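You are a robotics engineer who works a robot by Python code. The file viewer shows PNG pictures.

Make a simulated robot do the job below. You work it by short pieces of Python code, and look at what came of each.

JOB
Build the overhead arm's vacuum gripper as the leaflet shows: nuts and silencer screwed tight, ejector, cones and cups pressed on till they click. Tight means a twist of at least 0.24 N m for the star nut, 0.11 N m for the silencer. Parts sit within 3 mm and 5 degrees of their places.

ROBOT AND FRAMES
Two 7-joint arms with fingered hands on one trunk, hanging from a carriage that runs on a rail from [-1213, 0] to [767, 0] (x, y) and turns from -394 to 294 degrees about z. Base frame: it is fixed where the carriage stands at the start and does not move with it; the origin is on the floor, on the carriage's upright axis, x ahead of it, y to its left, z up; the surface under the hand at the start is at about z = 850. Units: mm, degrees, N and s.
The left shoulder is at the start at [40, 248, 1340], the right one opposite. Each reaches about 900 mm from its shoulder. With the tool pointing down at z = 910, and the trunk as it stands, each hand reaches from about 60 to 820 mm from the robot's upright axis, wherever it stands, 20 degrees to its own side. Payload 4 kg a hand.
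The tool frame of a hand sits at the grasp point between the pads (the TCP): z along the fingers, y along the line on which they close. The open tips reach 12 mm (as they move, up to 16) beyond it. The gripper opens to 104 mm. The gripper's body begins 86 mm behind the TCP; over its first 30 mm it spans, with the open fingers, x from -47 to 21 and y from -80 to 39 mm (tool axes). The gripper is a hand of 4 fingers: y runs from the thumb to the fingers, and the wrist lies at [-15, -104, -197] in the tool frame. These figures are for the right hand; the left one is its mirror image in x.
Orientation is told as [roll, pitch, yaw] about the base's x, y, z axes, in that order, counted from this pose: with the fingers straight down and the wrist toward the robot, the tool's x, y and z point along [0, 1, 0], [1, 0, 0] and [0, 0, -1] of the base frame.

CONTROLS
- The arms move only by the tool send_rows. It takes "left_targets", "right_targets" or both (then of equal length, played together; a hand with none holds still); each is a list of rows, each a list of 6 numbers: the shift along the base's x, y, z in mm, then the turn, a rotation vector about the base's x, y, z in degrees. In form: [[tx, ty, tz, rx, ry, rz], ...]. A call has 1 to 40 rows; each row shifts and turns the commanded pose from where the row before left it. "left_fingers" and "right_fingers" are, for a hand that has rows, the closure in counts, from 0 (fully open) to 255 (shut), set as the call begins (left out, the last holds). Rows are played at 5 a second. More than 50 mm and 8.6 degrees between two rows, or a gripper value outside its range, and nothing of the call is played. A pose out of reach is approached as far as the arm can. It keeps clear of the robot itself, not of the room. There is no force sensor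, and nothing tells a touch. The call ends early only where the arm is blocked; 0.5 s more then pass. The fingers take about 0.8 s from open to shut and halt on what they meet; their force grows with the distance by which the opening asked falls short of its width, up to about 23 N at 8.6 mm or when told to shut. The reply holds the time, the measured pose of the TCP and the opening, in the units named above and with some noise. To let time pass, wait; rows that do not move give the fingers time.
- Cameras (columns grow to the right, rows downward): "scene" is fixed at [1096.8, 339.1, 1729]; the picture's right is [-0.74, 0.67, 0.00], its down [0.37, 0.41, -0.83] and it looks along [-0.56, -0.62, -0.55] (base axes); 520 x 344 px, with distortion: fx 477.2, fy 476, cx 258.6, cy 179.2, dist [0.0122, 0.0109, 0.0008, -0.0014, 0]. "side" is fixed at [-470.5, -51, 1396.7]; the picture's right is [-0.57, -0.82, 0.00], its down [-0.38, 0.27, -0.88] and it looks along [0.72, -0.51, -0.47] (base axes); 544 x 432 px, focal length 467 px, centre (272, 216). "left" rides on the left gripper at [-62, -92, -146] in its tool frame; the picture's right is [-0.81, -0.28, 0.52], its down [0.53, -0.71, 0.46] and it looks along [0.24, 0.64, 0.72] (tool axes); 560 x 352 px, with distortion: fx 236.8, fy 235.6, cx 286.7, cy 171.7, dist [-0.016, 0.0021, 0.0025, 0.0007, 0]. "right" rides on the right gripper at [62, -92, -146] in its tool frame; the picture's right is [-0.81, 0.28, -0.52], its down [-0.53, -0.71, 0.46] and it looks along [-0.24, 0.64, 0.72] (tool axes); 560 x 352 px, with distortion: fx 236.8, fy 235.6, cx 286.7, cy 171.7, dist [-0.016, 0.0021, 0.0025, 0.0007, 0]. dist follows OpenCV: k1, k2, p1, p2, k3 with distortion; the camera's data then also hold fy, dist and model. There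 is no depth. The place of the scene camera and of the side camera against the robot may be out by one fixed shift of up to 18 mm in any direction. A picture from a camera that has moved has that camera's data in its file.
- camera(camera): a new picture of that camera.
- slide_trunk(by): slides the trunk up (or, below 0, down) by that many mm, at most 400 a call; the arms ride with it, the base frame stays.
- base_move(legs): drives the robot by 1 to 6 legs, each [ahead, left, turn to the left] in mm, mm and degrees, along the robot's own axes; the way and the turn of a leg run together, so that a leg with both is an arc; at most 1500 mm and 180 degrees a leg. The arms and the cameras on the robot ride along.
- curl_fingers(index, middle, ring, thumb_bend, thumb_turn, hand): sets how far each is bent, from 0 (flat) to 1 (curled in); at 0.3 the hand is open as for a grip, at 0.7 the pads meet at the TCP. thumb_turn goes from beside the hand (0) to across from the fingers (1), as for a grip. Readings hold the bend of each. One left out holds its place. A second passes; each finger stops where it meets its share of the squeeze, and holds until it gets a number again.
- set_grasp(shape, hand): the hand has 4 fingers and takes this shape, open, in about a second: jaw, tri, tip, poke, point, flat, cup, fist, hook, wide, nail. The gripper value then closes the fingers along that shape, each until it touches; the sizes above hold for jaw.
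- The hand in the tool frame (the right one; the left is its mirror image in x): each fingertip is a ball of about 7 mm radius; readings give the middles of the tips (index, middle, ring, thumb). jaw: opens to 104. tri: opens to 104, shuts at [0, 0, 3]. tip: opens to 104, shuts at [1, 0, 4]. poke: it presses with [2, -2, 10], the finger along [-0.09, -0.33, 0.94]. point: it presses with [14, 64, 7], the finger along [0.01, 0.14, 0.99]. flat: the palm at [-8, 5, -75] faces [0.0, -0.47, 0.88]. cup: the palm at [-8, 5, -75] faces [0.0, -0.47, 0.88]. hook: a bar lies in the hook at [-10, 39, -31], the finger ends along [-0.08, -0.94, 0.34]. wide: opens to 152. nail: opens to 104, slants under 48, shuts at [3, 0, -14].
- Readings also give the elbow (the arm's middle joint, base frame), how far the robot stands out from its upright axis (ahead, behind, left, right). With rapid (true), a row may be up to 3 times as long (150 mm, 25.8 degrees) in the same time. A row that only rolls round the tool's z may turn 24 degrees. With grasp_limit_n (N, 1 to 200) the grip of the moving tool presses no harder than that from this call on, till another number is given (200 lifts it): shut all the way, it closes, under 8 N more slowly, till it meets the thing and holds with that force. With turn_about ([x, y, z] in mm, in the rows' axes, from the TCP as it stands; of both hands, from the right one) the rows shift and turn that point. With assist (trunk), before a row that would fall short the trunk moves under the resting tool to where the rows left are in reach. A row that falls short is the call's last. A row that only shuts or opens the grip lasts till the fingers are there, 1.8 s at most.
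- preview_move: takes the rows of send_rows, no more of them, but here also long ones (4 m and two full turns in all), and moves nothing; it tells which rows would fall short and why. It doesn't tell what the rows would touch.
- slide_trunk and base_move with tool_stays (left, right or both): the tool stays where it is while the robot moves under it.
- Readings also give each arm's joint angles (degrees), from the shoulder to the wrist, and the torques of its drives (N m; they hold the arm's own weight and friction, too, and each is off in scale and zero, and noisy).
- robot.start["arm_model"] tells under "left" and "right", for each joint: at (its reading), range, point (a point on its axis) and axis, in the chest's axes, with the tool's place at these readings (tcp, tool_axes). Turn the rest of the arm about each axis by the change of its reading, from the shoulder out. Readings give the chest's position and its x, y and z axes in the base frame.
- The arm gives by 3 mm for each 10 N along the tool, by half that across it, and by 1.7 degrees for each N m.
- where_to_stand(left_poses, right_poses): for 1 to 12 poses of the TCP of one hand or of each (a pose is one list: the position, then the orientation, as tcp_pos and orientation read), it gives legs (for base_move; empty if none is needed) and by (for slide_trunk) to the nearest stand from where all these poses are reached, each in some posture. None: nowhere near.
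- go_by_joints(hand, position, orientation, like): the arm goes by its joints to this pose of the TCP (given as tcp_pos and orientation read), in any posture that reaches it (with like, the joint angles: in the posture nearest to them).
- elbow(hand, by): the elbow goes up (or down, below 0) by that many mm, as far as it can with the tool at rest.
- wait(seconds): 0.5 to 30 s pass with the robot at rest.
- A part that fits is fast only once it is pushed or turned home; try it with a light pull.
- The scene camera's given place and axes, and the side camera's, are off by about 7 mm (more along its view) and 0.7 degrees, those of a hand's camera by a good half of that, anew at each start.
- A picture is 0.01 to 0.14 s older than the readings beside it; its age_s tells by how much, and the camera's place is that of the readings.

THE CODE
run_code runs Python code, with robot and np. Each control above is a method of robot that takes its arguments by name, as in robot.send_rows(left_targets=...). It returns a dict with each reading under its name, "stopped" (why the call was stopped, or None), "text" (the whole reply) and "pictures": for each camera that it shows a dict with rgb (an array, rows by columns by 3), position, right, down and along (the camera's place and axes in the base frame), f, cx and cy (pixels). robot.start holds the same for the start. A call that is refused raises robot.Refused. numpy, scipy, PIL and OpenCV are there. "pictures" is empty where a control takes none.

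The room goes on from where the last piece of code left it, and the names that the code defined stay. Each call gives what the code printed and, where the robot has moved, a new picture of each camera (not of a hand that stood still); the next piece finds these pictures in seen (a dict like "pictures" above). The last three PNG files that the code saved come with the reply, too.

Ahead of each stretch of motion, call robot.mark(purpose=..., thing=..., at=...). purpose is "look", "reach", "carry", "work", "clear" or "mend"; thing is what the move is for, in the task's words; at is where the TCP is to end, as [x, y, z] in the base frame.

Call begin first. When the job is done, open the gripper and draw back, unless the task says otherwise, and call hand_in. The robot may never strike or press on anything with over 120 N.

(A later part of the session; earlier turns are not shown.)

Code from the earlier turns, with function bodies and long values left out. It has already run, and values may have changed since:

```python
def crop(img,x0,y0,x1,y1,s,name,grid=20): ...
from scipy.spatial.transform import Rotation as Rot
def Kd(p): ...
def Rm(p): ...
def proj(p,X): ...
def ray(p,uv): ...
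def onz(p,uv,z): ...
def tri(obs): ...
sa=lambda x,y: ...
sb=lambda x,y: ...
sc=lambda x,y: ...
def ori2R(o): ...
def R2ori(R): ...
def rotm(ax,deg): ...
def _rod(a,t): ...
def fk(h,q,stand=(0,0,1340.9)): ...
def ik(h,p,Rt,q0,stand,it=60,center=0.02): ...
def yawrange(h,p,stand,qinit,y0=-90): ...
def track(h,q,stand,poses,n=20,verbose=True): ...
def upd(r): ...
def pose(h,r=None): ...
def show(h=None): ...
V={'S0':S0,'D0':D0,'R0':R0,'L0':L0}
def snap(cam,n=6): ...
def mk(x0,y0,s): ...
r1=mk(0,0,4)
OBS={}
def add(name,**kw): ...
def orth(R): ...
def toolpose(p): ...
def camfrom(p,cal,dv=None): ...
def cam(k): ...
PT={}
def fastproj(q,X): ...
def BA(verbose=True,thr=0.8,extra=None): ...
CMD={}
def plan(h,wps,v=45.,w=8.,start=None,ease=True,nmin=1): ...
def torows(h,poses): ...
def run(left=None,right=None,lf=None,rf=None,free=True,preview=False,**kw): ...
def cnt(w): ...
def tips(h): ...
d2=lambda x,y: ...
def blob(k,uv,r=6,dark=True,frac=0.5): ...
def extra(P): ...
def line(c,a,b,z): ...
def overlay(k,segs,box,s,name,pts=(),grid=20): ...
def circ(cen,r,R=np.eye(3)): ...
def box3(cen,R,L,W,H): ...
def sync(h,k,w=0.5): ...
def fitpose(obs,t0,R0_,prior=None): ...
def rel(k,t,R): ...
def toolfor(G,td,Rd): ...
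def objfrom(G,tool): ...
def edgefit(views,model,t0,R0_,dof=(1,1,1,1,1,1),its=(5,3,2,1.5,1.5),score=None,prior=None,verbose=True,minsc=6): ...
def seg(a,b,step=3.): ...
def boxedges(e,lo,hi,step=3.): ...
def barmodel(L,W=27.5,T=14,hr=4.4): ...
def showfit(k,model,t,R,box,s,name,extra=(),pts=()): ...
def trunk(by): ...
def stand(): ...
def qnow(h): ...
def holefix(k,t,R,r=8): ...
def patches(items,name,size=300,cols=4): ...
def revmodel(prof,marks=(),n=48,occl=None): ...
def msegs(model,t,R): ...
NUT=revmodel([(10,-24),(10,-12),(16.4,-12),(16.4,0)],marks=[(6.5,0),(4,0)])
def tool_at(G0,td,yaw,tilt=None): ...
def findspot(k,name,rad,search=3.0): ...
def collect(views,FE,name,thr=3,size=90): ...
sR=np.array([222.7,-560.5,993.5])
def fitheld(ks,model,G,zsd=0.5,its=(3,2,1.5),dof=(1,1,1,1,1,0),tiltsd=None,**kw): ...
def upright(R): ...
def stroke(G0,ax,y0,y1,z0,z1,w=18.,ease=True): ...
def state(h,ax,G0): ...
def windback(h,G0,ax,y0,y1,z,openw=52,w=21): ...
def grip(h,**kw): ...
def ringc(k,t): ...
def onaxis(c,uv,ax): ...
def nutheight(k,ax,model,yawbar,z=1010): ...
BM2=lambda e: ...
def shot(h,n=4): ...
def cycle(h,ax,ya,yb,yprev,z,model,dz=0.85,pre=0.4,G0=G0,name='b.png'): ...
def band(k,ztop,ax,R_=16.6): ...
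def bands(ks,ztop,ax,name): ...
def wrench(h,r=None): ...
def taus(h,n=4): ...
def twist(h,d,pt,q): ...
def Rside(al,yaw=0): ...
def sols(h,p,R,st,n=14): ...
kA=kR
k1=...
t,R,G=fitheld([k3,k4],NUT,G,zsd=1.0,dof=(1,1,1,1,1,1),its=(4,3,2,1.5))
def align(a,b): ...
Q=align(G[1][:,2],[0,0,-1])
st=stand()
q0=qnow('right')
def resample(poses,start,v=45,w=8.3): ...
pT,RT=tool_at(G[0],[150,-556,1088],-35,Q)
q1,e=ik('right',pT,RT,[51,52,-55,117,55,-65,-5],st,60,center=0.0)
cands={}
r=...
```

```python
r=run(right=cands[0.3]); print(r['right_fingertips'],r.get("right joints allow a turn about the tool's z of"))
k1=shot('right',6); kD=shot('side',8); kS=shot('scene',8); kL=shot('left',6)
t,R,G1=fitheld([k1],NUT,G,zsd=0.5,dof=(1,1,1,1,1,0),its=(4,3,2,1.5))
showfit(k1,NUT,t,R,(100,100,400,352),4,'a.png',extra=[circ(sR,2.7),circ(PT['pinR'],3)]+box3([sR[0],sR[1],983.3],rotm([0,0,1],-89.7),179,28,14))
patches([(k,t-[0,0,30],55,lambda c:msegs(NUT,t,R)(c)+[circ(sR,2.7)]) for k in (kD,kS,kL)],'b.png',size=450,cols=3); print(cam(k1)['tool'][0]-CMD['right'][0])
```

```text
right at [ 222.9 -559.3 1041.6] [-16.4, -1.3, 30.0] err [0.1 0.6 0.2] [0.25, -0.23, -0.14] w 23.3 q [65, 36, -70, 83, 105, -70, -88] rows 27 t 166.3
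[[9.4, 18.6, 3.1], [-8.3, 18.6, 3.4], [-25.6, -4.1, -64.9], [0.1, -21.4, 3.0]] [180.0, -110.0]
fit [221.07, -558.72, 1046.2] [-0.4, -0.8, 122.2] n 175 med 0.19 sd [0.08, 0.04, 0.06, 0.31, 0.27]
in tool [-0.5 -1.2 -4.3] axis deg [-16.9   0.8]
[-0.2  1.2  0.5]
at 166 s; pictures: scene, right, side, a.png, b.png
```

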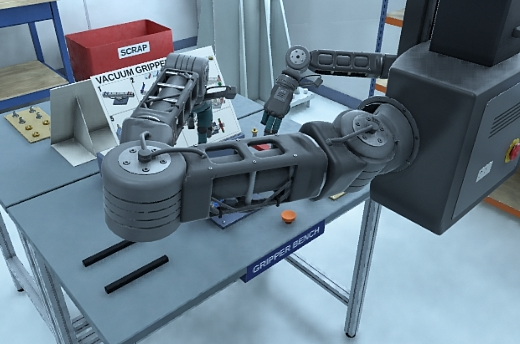

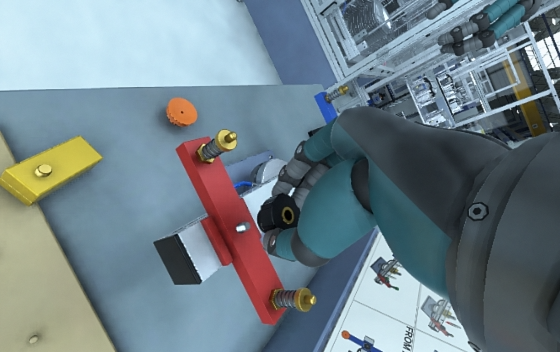

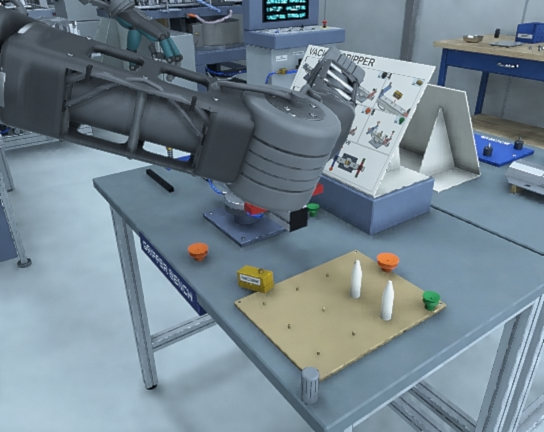

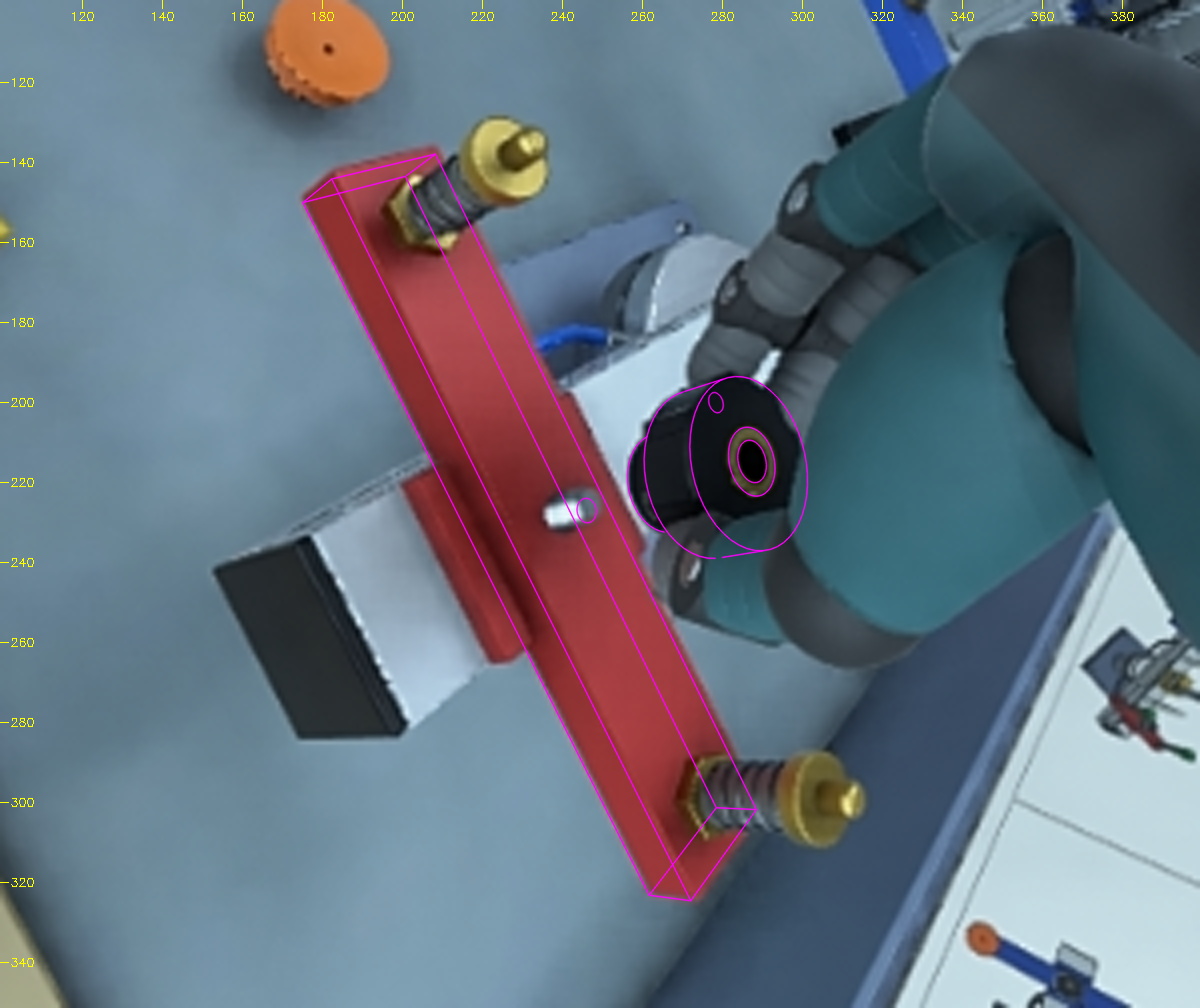

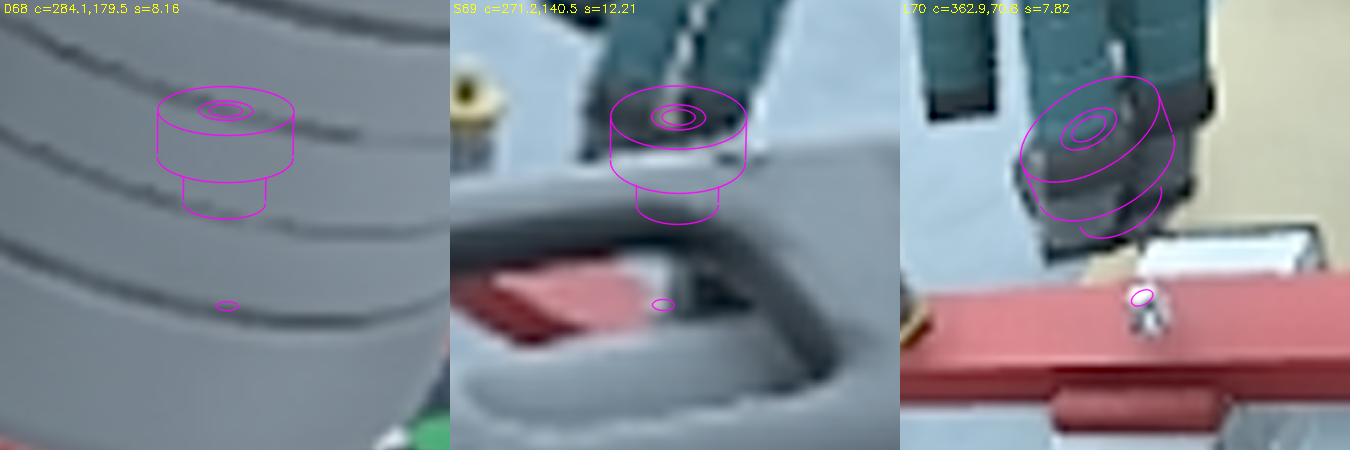

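```python
m=mk(100,100,4)
add('studR_top',**{k1:m(588,507)}); add('orange1',**{k1:findspot(k1,'orange1',1.6)[0]}); add('screw1',**{k1:m(681,228)})
add('capBF',**{k1:m(214,570)}); add('capTF',**{k1:m(299,538)}); add('capTB',**{k1:m(401,737)})
add('capBB',**{k1:m(299,739)},R1=r1(232,248),R61=mk(100,100,4)(357,555)) if 'R61' in V else None
print(kA,k1)
```

```text
R61 R67
at 166 s; pictures: none, as the robot has not moved
```

```python
OBS.pop('capBB',None); add('capBB',**{k1:m(299,739),kA:m(357,555)},R1=r1(232,248))
BA(extra=extra,verbose=False)
for k in ('studR_top','capTF','capTB','capBF','capBB','orange1','screw1','cone1','cone2','green2','peg3'): print(k,PT[k],{v:np.round(proj(cam(v),PT[k])[0]-uv,1).tolist() for v,uv in OBS[k].items() if v[0]=='R'})
sloc=onz(cam(k1),m(588,507),993.5); print(sloc)
t,R,G1=fitheld([k1],NUT,G,zsd=0.5,dof=(1,1,1,1,1,0),its=(4,3,2,1.5)); print(t+R@[0,0,-24]-sloc)
```

```text
cost 119.5 n 380
scene [-14.47, 0.96, -10.11, 0.72, 0.16, 0.58] sd [2.53, 2.78, 4.1, 0.16, 0.11, 0.11]
side [-0.05, 2.95, -11.64, 0.26, -0.55, -0.04] sd [0.9, 1.2, 1.76, 0.09, 0.07, 0.06]
left [0.89, 0.9, -1.0, 0.03, -0.04, -0.17] sd [0.31, 0.3, 0.61, 0.06, 0.05, 0.05]
right [-1.1, -0.69, -1.41, -0.02, 0.06, 0.52] sd [0.64, 0.47, 0.62, 0.07, 0.09, 0.06]
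studR_top [ 222.8 -560.6  994. ] {'R67': [-0.1, -0.0]}
capTF [ 175.6 -537.8  968.1] {'R1': [-0.2, 1.3], 'R61': [-0.6, -0.2], 'R67': [0.4, 0.3]}
capTB [ 175.3 -582.6  968.9] {'R1': [-0.1, 0.5], 'R61': [-0.2, 0.2], 'R62': [0.2, -0.2], 'R67': [-0.2, -0.2]}
capBF [ 174.  -537.9  926.2] {'R1': [-0.2, -0.4], 'R61': [0.2, -0.4], 'R67': [-0.1, -0.2]}
capBB [ 174.  -581.8  925.3] {'R67': [-0.0, 0.0], 'R61': [0.1, 0.1], 'R1': [-0.0, -0.1]}
orange1 [ 302.9 -395.7  871.4] {'R0': [-0.1, -0.6], 'R67': [-0.3, 0.4]}
screw1 [ 452.7 -505.3  862.3] {'R0': [-0.5, 0.2], 'R67': [0.5, 0.4]}
cone1 [  12.5 -565.2  932.3] {'R1': [0.2, 0.2], 'R61': [-0.2, -0.3], 'R62': [-0.1, -0.1]}
cone2 [ -62.5 -565.4  932.1] {'R1': [0.0, 0.3], 'R61': [-0.1, 0.0], 'R62': [0.0, -0.0]}
green2 [ -91.  -646.1  879.2] {'R1': [0.2, 0.2], 'R2': [0.0, -0.0], 'R62': [-0.0, -0.1]}
peg3 [ -62.9 -490.3  860.3] {'R1': [0.1, -0.0], 'R61': [-0.0, -0.1], 'R62': [-0.2, 0.1]}
[ 223.2 -560.8  993.5]
fit [220.99, -559.55, 1046.04] [-0.5, -0.9, 122.2] n 176 med 0.19 sd [0.08, 0.05, 0.06, 0.31, 0.27]
in tool [-0.8 -1.5 -4.4] axis deg [-17.    0.8]
[-2.2  1.7 28.5]
at 166 s; pictures: none, as the robot has not moved
```

```python
for ks_ in (['R65'],[k1],['R65','D66']): fitheld(ks_,NUT,G,zsd=20,dof=(1,1,1,1,1,0),its=(3,2,1.5,1.5))
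t,R,G1=fitheld([k1],NUT,G,zsd=0.5,dof=(1,1,1,1,1,0),its=(4,3,2,1.5))
sync('right',k1,0.9); tgt=np.array([223.0,-560.7,993.8])
Gb=(G1[0]+G1[1]@[0,0,-24],G1[1]); Rn=upright(R)
r=run(right=plan('right',[toolfor(Gb,tgt+[0,0,2.5],Rn)],v=12)); print(r['right_fingertips'],r['right_joint torques'])
k2=shot('right',6); kL=shot('left',8)
t,R,G2=fitheld([k2],NUT,G1,zsd=0.5); print('bottom',t+R@[0,0,-24]-tgt)
patches([(k,t-[0,0,20],35,lambda c:msegs(NUT,t,R)(c)+[circ(tgt,2.7),circ(tgt-[0,0,10.5],4)]) for k in (k2,kL)]+[(k,t-[0,0,20],35,[]) for k in (k2,kL)],'b.png',size=500,cols=2); print(cam(k2)['tool'][0]-CMD['right'][0])
```

```text
fit [-156.35, -520.27, 909.86] [-55.3, -83.7, 54.2] n 181 med 0.15 sd [0.32, 0.27, 0.3, 5.15, 0.29]
in tool [-1.3 -1.9 -6.4] axis deg [-16.2   0.8]
fit [219.75, -559.19, 1047.27] [-0.6, -0.5, 122.2] n 176 med 0.17 sd [0.36, 0.11, 0.35, 0.3, 0.29]
in tool [-0.3 -2.4 -5.8] axis deg [-16.6   0.7]
fit [-156.47, -520.16, 910.0] [55.9, -82.7, -56.7] n 400 med 0.33 sd [0.22, 0.19, 0.22, 1.96, 0.28]
in tool [-1.2 -2.  -6.5] axis deg [-15.7   1.5]
fit [220.99, -559.55, 1046.04] [-0.5, -0.9, 122.2] n 176 med 0.19 sd [0.08, 0.05, 0.06, 0.31, 0.27]
in tool [-0.8 -1.5 -4.4] axis deg [-17.    0.8]
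right at [ 225.8 -561.4 1016.8] [-17.5, -1.0, 29.9] err [ 1.2 -1.1  0.9] [-0.12, -0.3, -0.12] w 23.3 q [63, 36, -70, 82, 104, -68, -90] rows 4 t 167.3
[[9.4, 18.6, 3.1], [-8.3, 18.6, 3.4], [-25.6, -4.1, -64.9], [0.1, -21.4, 3.0]] [14.4, 3.25, 7.17, 3.6, 0.6, 0.35, -0.06]
fit [224.65, -561.96, 1021.42] [-0.0, -0.2, 122.1] n 177 med 0.18 sd [0.08, 0.04, 0.06, 0.32, 0.29]
in tool [-1.  -1.4 -4.4] axis deg [-17.4   0.9]
bottom [ 1.6 -1.2  3.6]
[ 1.5 -1.2  1. ]
at 167 s; pictures: scene, right, side, b.png
```

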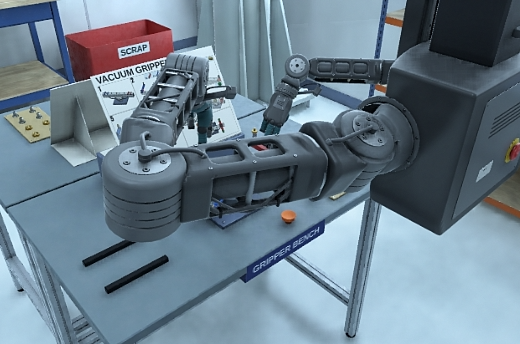

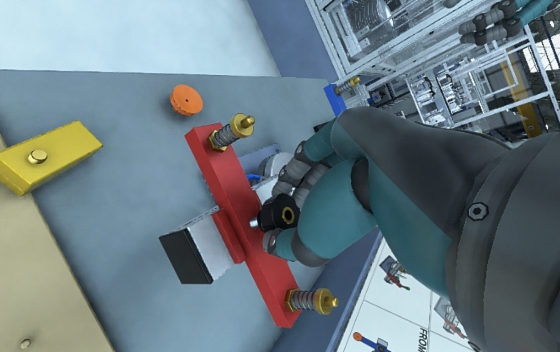

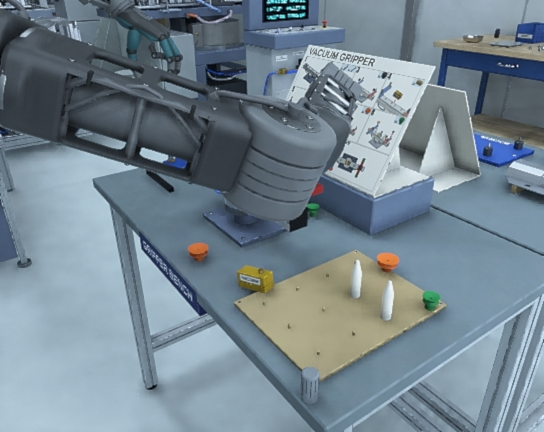

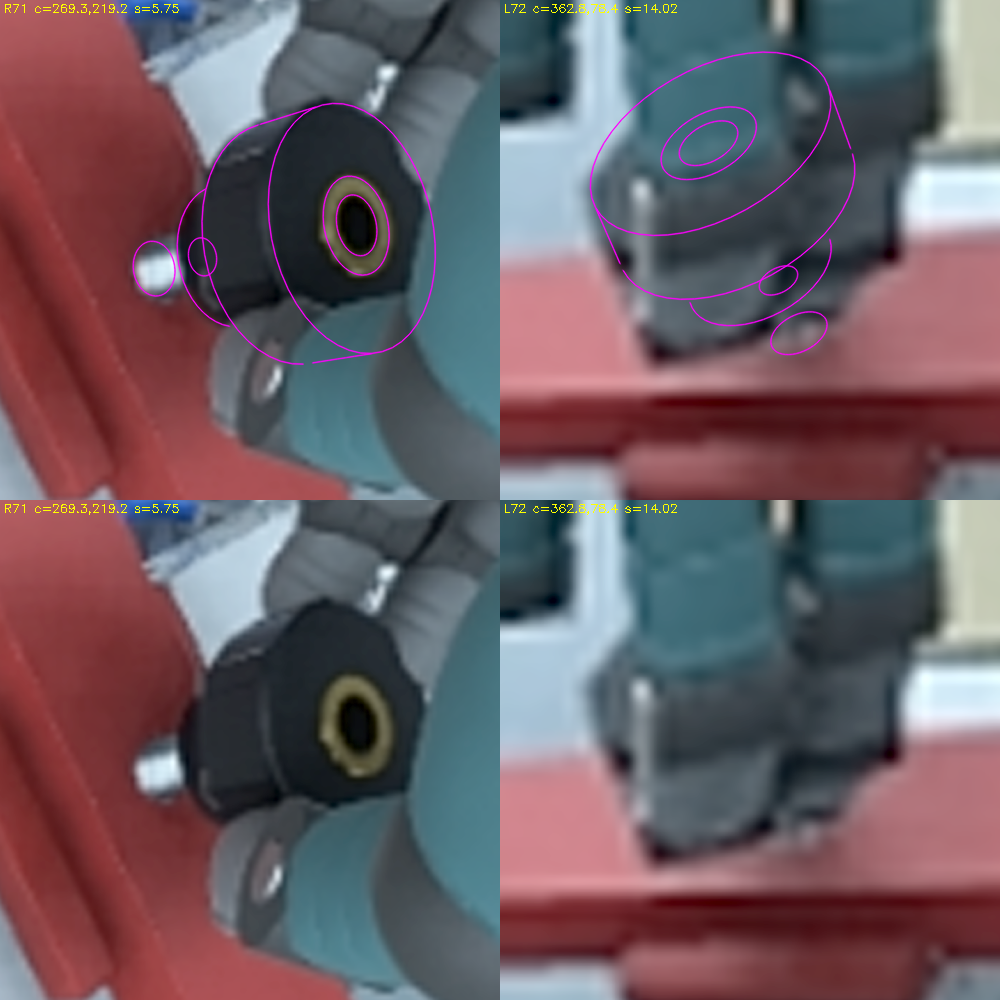

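```python
t,R,G2=fitheld([k2],NUT,(G1[0]+[0,0,-0.9],G1[1]),zsd=0.3); print('bottom',t+R@[0,0,-24]-tgt)
sync('right',k2,0.9); Gb=(G2[0]+G2[1]@[0,0,-24],G2[1]); Rn=upright(R)
robot.mark(purpose='work',thing='star nut',at=[224,-560,1008])
r=run(right=plan('right',[toolfor(Gb,tgt+[0,0,1],Rn),toolfor(Gb,tgt+[0,0,-5.5],Rn)],v=2.5,w=3,ease=False)); print(r['right_fingertips'],r['right_joint torques'])
k3=shot('right',6)
t,R,G3=fitheld([k3],NUT,G2,zsd=0.5); print('bottom',t+R@[0,0,-24]-tgt)
patches([(k,t-[0,0,20],35,lambda c:msegs(NUT,t,R)(c)+[circ(tgt,2.7),circ(tgt-[0,0,10.5],4)]) for k in (k3,)]+[(k,t-[0,0,20],35,[]) for k in (k3,)],'b.png',size=500,cols=2); print(cam(k3)['tool'][0]-CMD['right'][0])
```

```text
fit [223.9, -561.72, 1022.14] [-0.1, 0.1, 122.1] n 177 med 0.15 sd [0.06, 0.04, 0.04, 0.31, 0.3]
in tool [-0.6 -2.  -5.3] axis deg [-17.1   0.9]
bottom [ 0.9 -1.1  4.3]
right at [ 226.4 -562.  1015.4] [-17.9, -1.0, 30.1] err [ 1.2 -1.5  8.3] [-0.4, -0.36, 0.2] w 23.5 q [62, 36, -70, 82, 104, -67, -90] rows 4 t 168.3
[[9.4, 18.6, 3.1], [-7.9, 18.8, 4.5], [-25.6, -4.1, -64.9], [-0.3, -21.7, 2.4]] [7.2, 4.39, 1.63, -0.07, -1.27, -0.29, -0.13]
fit [225.0, -562.29, 1021.16] [1.1, -3.7, 122.2] n 183 med 0.2 sd [0.08, 0.05, 0.06, 0.3, 0.26]
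in tool [-2.1 -1.2 -5.3] axis deg [-21.1   2.3]
bottom [ 0.8 -0.5  3.4]
[ 0.6 -0.8  8.3]
at 168 s; pictures: scene, side, b.png
```

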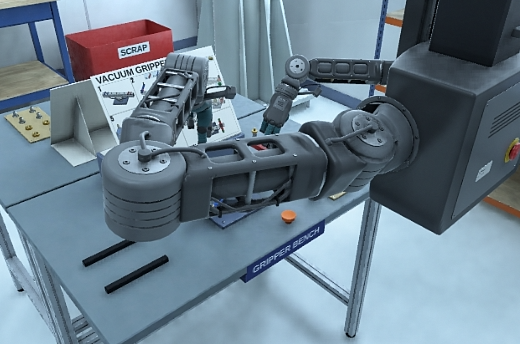

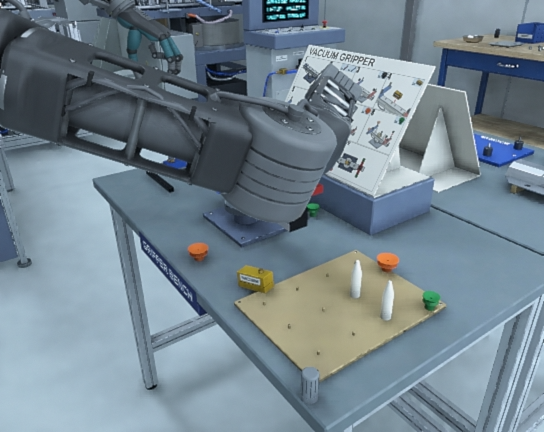

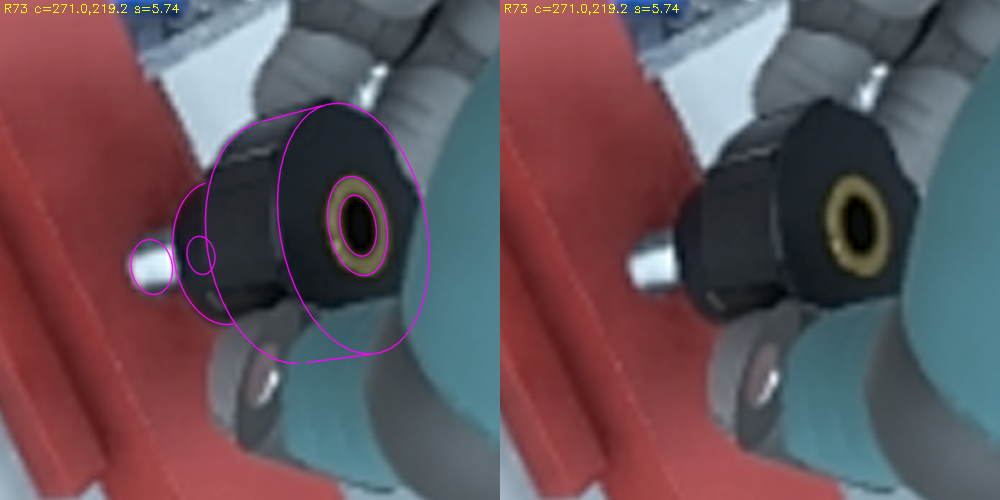

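```python
c=cam(k3); X=onz(c,proj(c,t)[0],1017.9); print('top if resting on the tip',X,rel(k3,X,R)[0],'bottom',X+R@[0,0,-24]-tgt)
zt=rel(k3,X,R)[0][2]
robot.mark(purpose='mend',thing='star nut',at=[222,-560,1018])
p,Rc=CMD['right']; d=np.array([-3.3,1.0,0])
r=run(right=[(p+[0,0,5],Rc),(p+[0,0,10.5],Rc),(p+d+[0,0,11],Rc),(p+d+[0,0,11],Rc)]); print(r['right_fingertips'],r['right_joint torques'])
k4=shot('right',6)
t,R,G4=fitheld([k4],NUT,(np.array([-3,1,zt+0.3]),G3[1]),zsd=0.1); print('bottom',t+R@[0,0,-24]-tgt)
patches([(k,t-[0,0,20],35,lambda c:msegs(NUT,t,R)(c)+[circ(tgt,2.7),circ(tgt-[0,0,10.5],4)]) for k in (k4,)]+[(k,t-[0,0,20],35,[]) for k in (k4,)],'b.png',size=500,cols=2); print(cam(k4)['tool'][0]-CMD['right'][0])
```

```text
top if resting on the tip [ 228.8 -563.5 1017.9] [-3.9  1.5 -1.3] bottom [ 4.6 -1.7  0.2]
right at [ 220.8 -558.4 1016.1] [-17.4, -1.0, 29.9] err [-1.1  1.1 -2. ] [0.03, -0.11, 0.0] w 23.3 q [62, 36, -70, 82, 104, -68, -90] rows 4 t 169.5
[[9.4, 18.6, 3.1], [-7.9, 18.8, 4.5], [-25.6, -4.1, -64.9], [0.9, -21.4, 2.6]] [15.51, 3.21, 8.15, 3.78, 0.8, 0.49, -0.02]
fit [221.83, -560.06, 1017.94] [-0.5, -1.5, 122.1] n 184 med 0.31 sd [0.05, 0.05, 0.02, 0.34, 0.31]
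in tool [-2.2  0.4 -1. ] axis deg [-18.6   0.4]
bottom [-1.3  1.3  0.2]
[-1.4  0.8 -1.8]
at 170 s; pictures: scene, right, side, b.png
```

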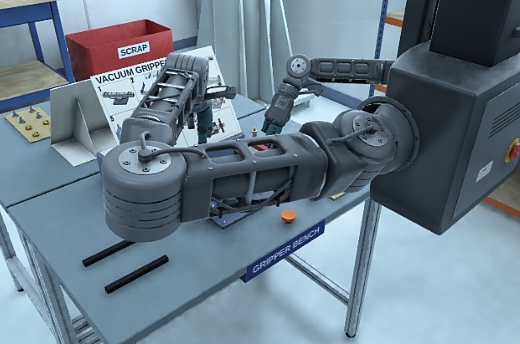

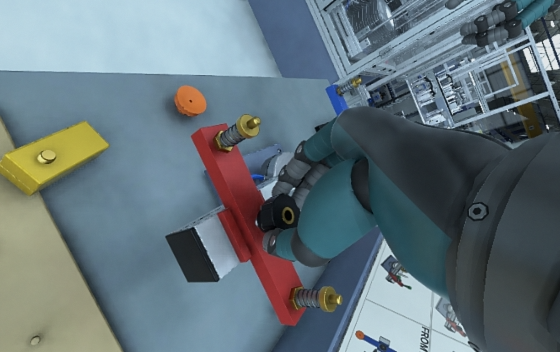

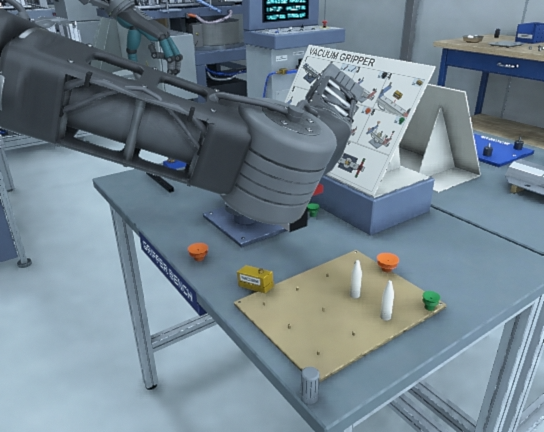

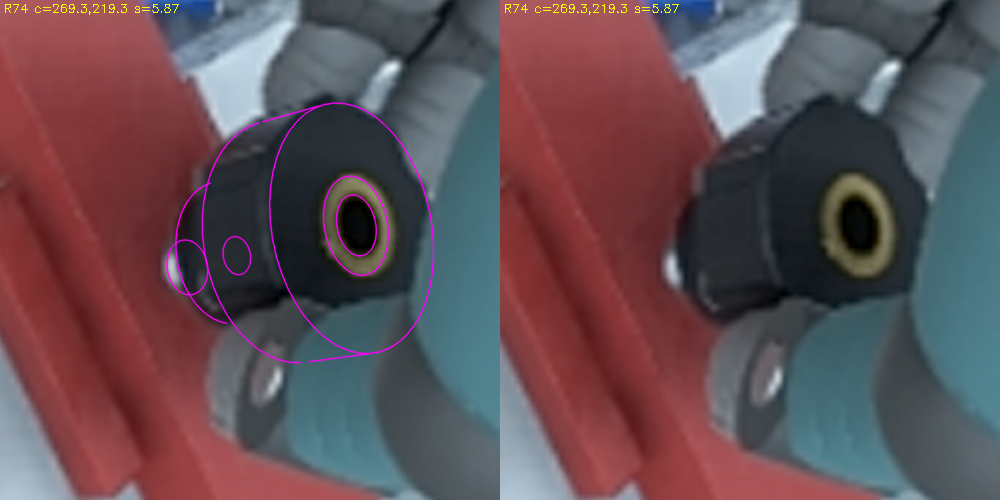

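```python
robot.mark(purpose='work',thing='star nut',at=[223,-560,1011])
p,Rc=CMD['right']; d=np.array([1.6,-1.2,0]); e0=cam(k4)['tool'][0]-p
r=run(right=[(p+d,Rc),(p+d+[0,0,-1.5],Rc),(p+d+[0,0,-3],Rc),(p+d+[0,0,-4.5],Rc)]); print(r['right_fingertips'],r['right_joint torques'])
k5=shot('right',6)
t,R,G5=fitheld([k5],NUT,(np.array([-2,0.4,-1.7]),G4[1]),zsd=0.1); print('bottom',t+R@[0,0,-24]-tgt); print(cam(k5)['tool'][0]-CMD['right'][0]-e0)
patches([(k,t-[0,0,20],35,lambda c:msegs(NUT,t,R)(c)+[circ(tgt,2.7),circ(tgt-[0,0,10.5],4)]) for k in (k5,)]+[(k,t-[0,0,20],35,[]) for k in (k5,)],'b.png',size=500,cols=2)
```

```text
right at [ 222.5 -560.9 1012.5] [-17.3, -1.0, 29.9] err [-1.  -0.2 -1.1] [0.12, -0.06, 0.01] w 23.2 q [62, 36, -70, 82, 104, -68, -90] rows 4 t 170.6
[[8.6, 18.9, 4.5], [-7.9, 18.8, 4.5], [-25.6, -4.1, -64.9], [1.9, -21.9, 2.6]] [15.93, 3.03, 8.11, 3.27, 0.41, 1.11, -0.08]
fit [223.19, -560.18, 1014.26] [0.3, -1.6, 122.2] n 191 med 0.27 sd [0.05, 0.04, 0.02, 0.33, 0.29]
in tool [-1.5  0.3 -1.7] axis deg [-18.5   1.3]
bottom [-0.3  1.  -3.5]
[0.4 0.4 0.3]
at 171 s; pictures: scene, right, side, b.png
```

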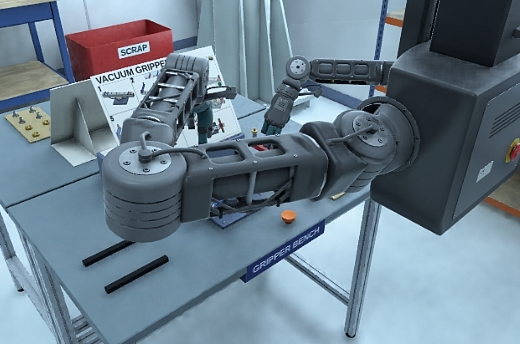

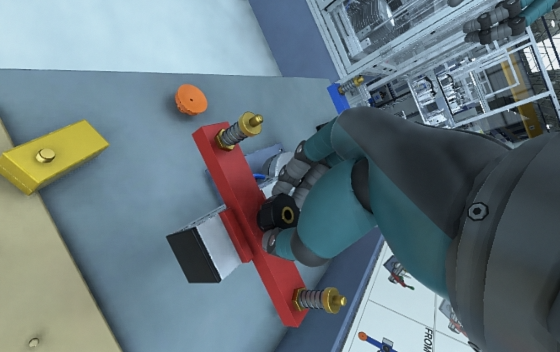

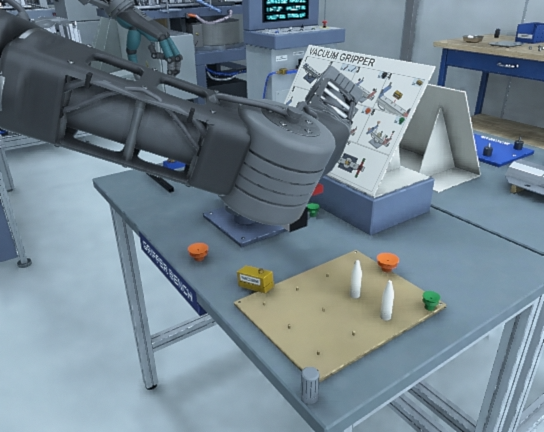

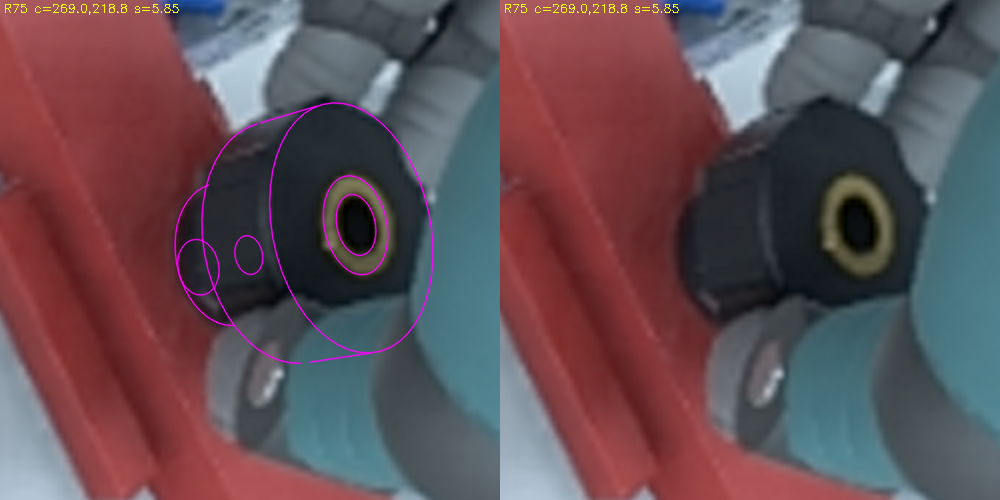

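```python
sync('right',k5,0.9)
p,Rc=CMD['right']; Gt=Rc.T@(t-p); axR=np.array([222.9,-560.5])
def cone_stroke(h,Gt,ax,z0,z1,ang,w=8.3):
    Rc=CMD[h][1]; n=int(np.ceil(abs(ang)/w))+1; wts=np.ones(n); wts[0]=wts[-1]=0.5; out=[]
    for u in np.cumsum(wts)/wts.sum():
        Rn=rotm([0,0,1],ang*u)@Rc; out.append((np.array([ax[0],ax[1],z0+(z1-z0)*u])-Rn@Gt,Rn))
    return out
ps=[(np.array([axR[0],axR[1],1012.3])-Rc@Gt,Rc)]+cone_stroke('right',Gt,axR,1012.3,1011.3,-165)
r=run(right=ps,preview=True)
if 'every row' in r['text']:
    r=run(right=ps); state('right',axR,Gt)
    k6=shot('right',6); kD=shot('side',8)
    RM2=lambda e:boxedges(e,[-89.5,-14,-14],[89.5,14,0],3)
    nutheight(k5,axR,RM2,-89.7,1013); nutheight(k6,axR,RM2,-89.7,1013)
    patches([(k,[axR[0],axR[1],998],35,[]) for k in (k5,k6,kD)],'b.png',size=450,cols=3)
```

```text
every row is in reach
right fingertips at the last pose, as now bent (base frame): [[215.0, -580.0, 1002.0], [204.0, -569.0, 1007.0], [223.0, -554.0, 1078.0], [240.0, -547.0, 1005.0]]
right at [ 222.4 -561.8 1012. ] [-17.1, -0.9, -134.5] err [-1.2 -0.9  2.6] [-0.12, -0.14, 0.58] w 23.0 q [67, 11, -80, 78, 33, -115, 96] rows 22 t 175.3
  nut top [ 221.7 -561.4 1013.9] tips [[8.4, 17.2, 3.5], [-7.8, 19.1, 3.3], [-25.6, -4.1, -64.9], [-1.1, -21.6, 3.6]] tau [14.99, -0.15, 5.79, 2.68, -0.32, 0.85, 0.2]
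R75 bar [223.97, -559.48, 983.3] -89.9 nut top [223.68, -560.4, 1013.96]
R76 bar [218.82, -561.67, 983.3] -89.6 nut top [218.91, -559.62, 1012.25]
at 175 s; pictures: scene, right, side, b.png
```

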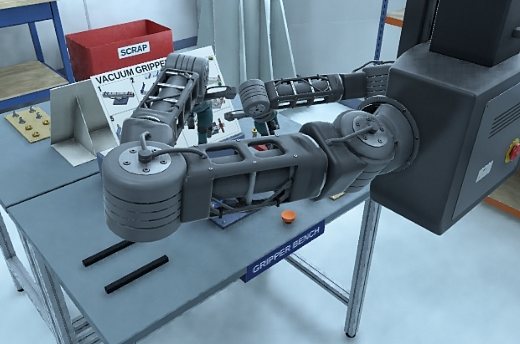

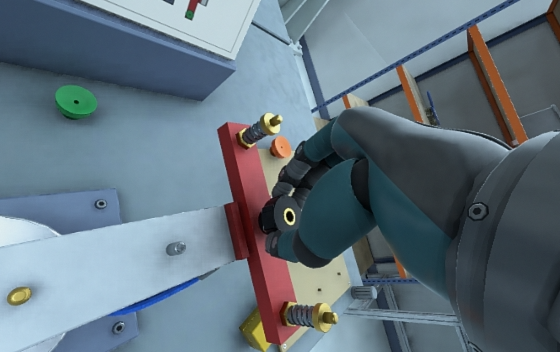

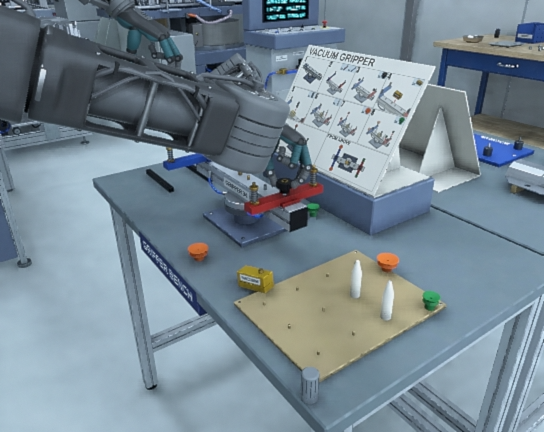

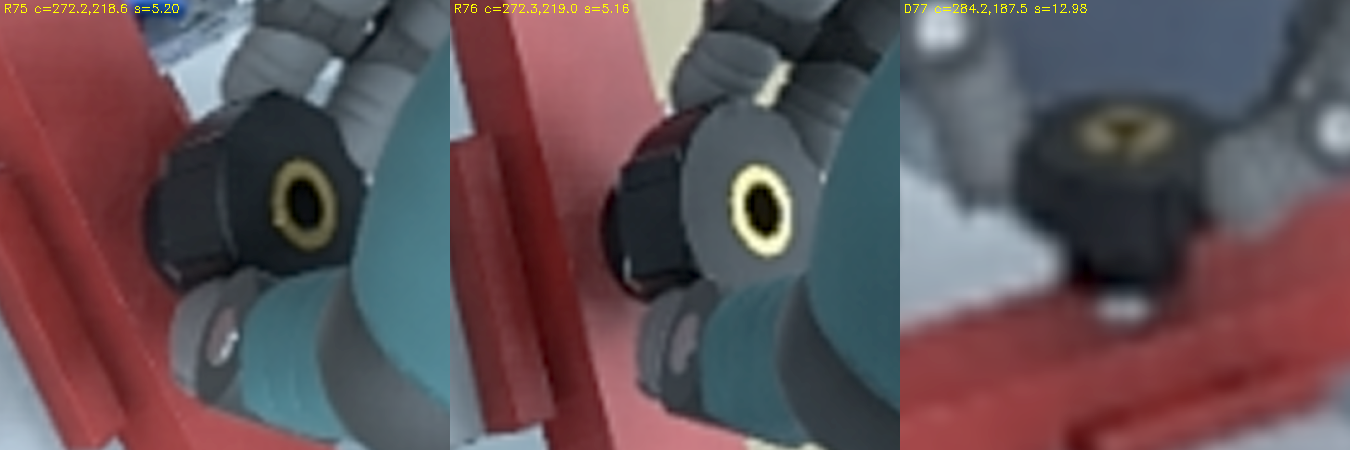

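```python
h='right'; G0=np.array([0.0,-1.6,-3.8]); z=1013.0
p,Rc=CMD[h]
a=[(p+[0,0,1.5],Rc)]*2
b=plan(h,[tool_at(G0,[axR[0],axR[1],z],-125)],start=a[-1],v=10,w=8,ease=False)
for ya,yb in ((65,-175),(55,-185),(50,-170)):
    c_=stroke(G0,axR,-125,ya,z,z,w=21); d_=stroke(G0,axR,ya,yb,z,z,w=21)
    print(ya,yb,len(a+b+c_)); r=run(right=a+b+c_+d_,preview=True)
    if 'every row' in r['text']: break
```

```text
65 -175 16
every row is in reach
right fingertips at the last pose, as now bent (base frame): [[205.0, -572.0, 1004.0], [202.0, -555.0, 1005.0], [223.0, -535.0, 1073.0], [243.0, -558.0, 1005.0]]
at 175 s; pictures: scene, side
```

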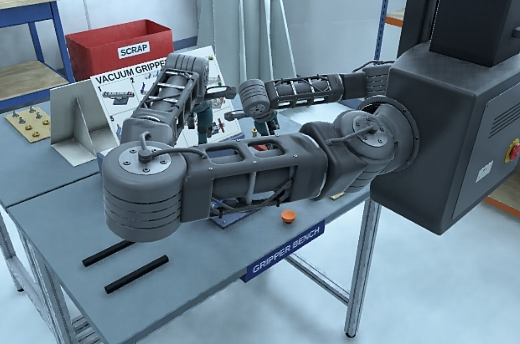

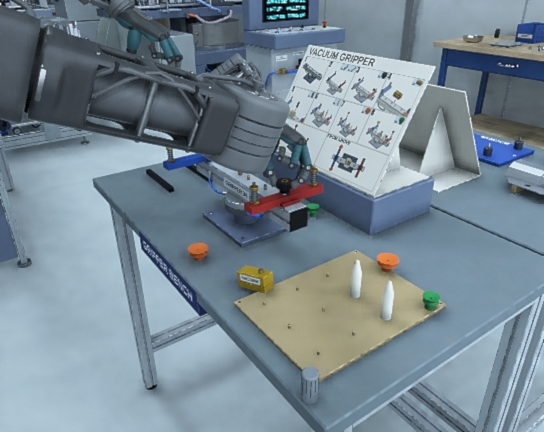

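```python
r=run(right=a+b+c_,rf=cnt(52)); k1=shot(h,4); X=nutheight(k1,axR,RM2,-89.7,1013); print(cam(k1)['tool'][0]-CMD[h][0])
patches([(k1,[axR[0],axR[1],1000],35,msegs(NUT,X,np.eye(3)))],'b.png',size=450,cols=1)
```

```text
right at [ 224.2 -559.6 1008.1] [0.0, -0.1, 65.3] err [ 0.6 -0.6 -1.1] [0.09, -0.04, 0.3] w 52.3 q [76, 12, -85, 45, 110, -101, -120] rows 16 t 179.2
R78 bar [223.32, -556.96, 983.3] -89.7 nut top [223.99, -558.02, 1011.88]
[ 0.1 -0.4 -0.4]
at 179 s; pictures: scene, right, side, b.png
```

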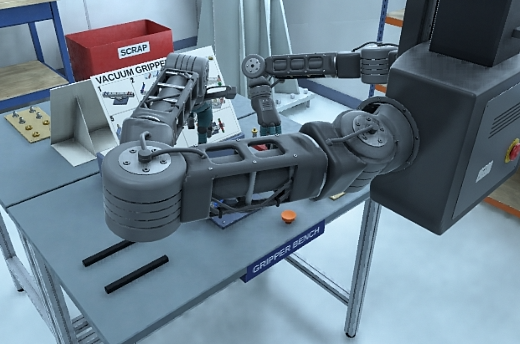

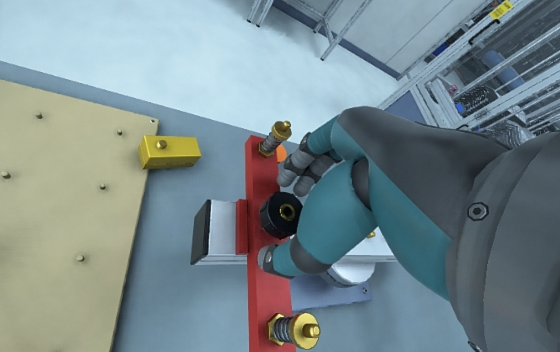

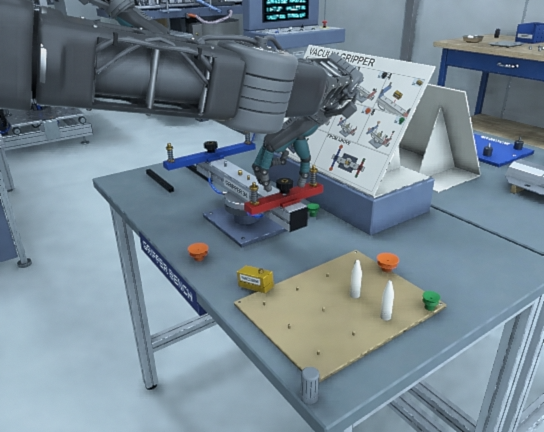

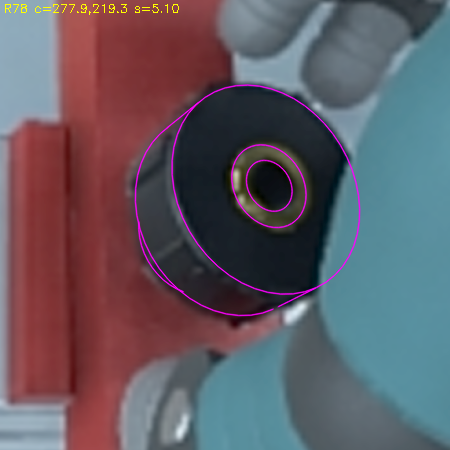

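```python
def sideheight(k,ax,z):
    c=cam(k); uv=proj(c,[ax[0],ax[1],z])[0]; x,y=int(round(uv[0])),int(round(uv[1]))
    w=c['rgb'][y-4:y+5,x-5:x+6].astype(float); s=np.clip(w[...,0]+w[...,1]-2*w[...,2]+5,0,None); yy,xx=np.mgrid[y-4:y+5,x-5:x+6]
    s[(w[...,0]>1.6*w[...,1])]=0
    u=((s*xx).sum()/s.sum(),(s*yy).sum()/s.sum()); X=onaxis(c,u,ax); print(k,'side: nut top',X.round(2).tolist()); return X
def turn(h,ax,ya,yb,z,G0,dz=0.85,pre=0.6):
    grip(h); k2=shot(h,3)
    run(**{h:stroke(G0,ax,ya,yb,z-pre,z-pre-dz,w=18)}); state(h,ax,G0); k3=shot(h,3); return k2,k3
def back(h,ax,yb,ya,z,G0,openw=52):
    windback(h,G0,ax,yb,ya,z,openw=openw); k1=shot(h,3); e=cam(k1)['tool'][0]-CMD[h][0]; sync(h,k1,0.4); return k1
kD=shot('side',10); sideheight(kD,axR,1012.5); KS=[]
z=1012.7
for i in range(2):
    KS+=turn(h,axR,65,-175,z,G0); z-=0.85
    k1=back(h,axR,-175,65,z,G0); kD=shot('side',10); sideheight(kD,axR,z)
bands(KS,z+0.5,axR,'a.png'); patches([(k,[axR[0],axR[1],z-12],32,[]) for k in KS],'b.png',size=400,cols=4)
```

```text
D79 side: nut top [222.91, -560.49, 1013.18]
right at [ 223.1 -560.  1007.3] [0.1, 0.0, 65.2] err [-0.5 -1.  -1.9] [0.04, 0.09, 0.2] w 26.5 q [76, 12, -85, 45, 110, -101, -120] rows 1 t 180.7
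right at [ 221.4 -559.4 1006.1] [0.2, 0.4, -174.5] err [ 0.1  1.2 -1.4] [-0.16, -0.42, 0.5] w 21.8 q [73, 12, -88, 74, 54, -116, 145] rows 15 t 184.2
  nut top [ 223.  -559.2 1009.9] tips [[10.2, 17.3, 4.2], [-8.9, 17.9, 3.0], [-24.1, -3.8, -65.5], [-0.9, -22.0, 2.6]] tau [15.96, 0.78, 6.65, 0.8, -0.88, 0.94, 0.27]
right at [ 225.2 -559.1 1007.3] [-0.2, 0.0, 65.5] err [ 1.6 -0.1 -0.8] [-0.08, -0.18, 0.5] w 52.3 q [79, 12, -93, 45, 117, -98, -121] rows 15 t 188.8
D83 side: nut top [222.78, -560.67, 1012.2]
right at [ 225.  -559.5 1007.1] [-0.1, 0.3, 65.4] err [ 0.9 -0.4 -0.5] [-0.26, 0.09, 0.18] w 26.6 q [79, 12, -93, 45, 117, -98, -121] rows 1 t 190.3
right at [ 222.1 -559.  1005.4] [0.2, 0.2, -174.5] err [ 0.8  1.6 -1.2] [-0.18, -0.22, 0.5] w 22.5 q [77, 12, -93, 74, 60, -113, 147] rows 15 t 193.9
  nut top [ 223.7 -558.8 1009.2] tips [[9.4, 18.3, 4.1], [-10.3, 16.1, 3.5], [-25.1, -4.5, -65.5], [-1.4, -22.4, 3.5]] tau [17.26, 1.51, 7.06, -0.28, -1.81, 1.25, 0.4]
right at [ 222.2 -558.8 1006.7] [-0.1, 0.0, 65.0] err [-1.4  0.2 -0.5] [-0.04, -0.09, 0.0] w 52.5 q [79, 12, -94, 46, 118, -97, -121] rows 15 t 198.5
D87 side: nut top [222.58, -560.93, 1011.57]
at 199 s; pictures: scene, side, a.png, b.png
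```

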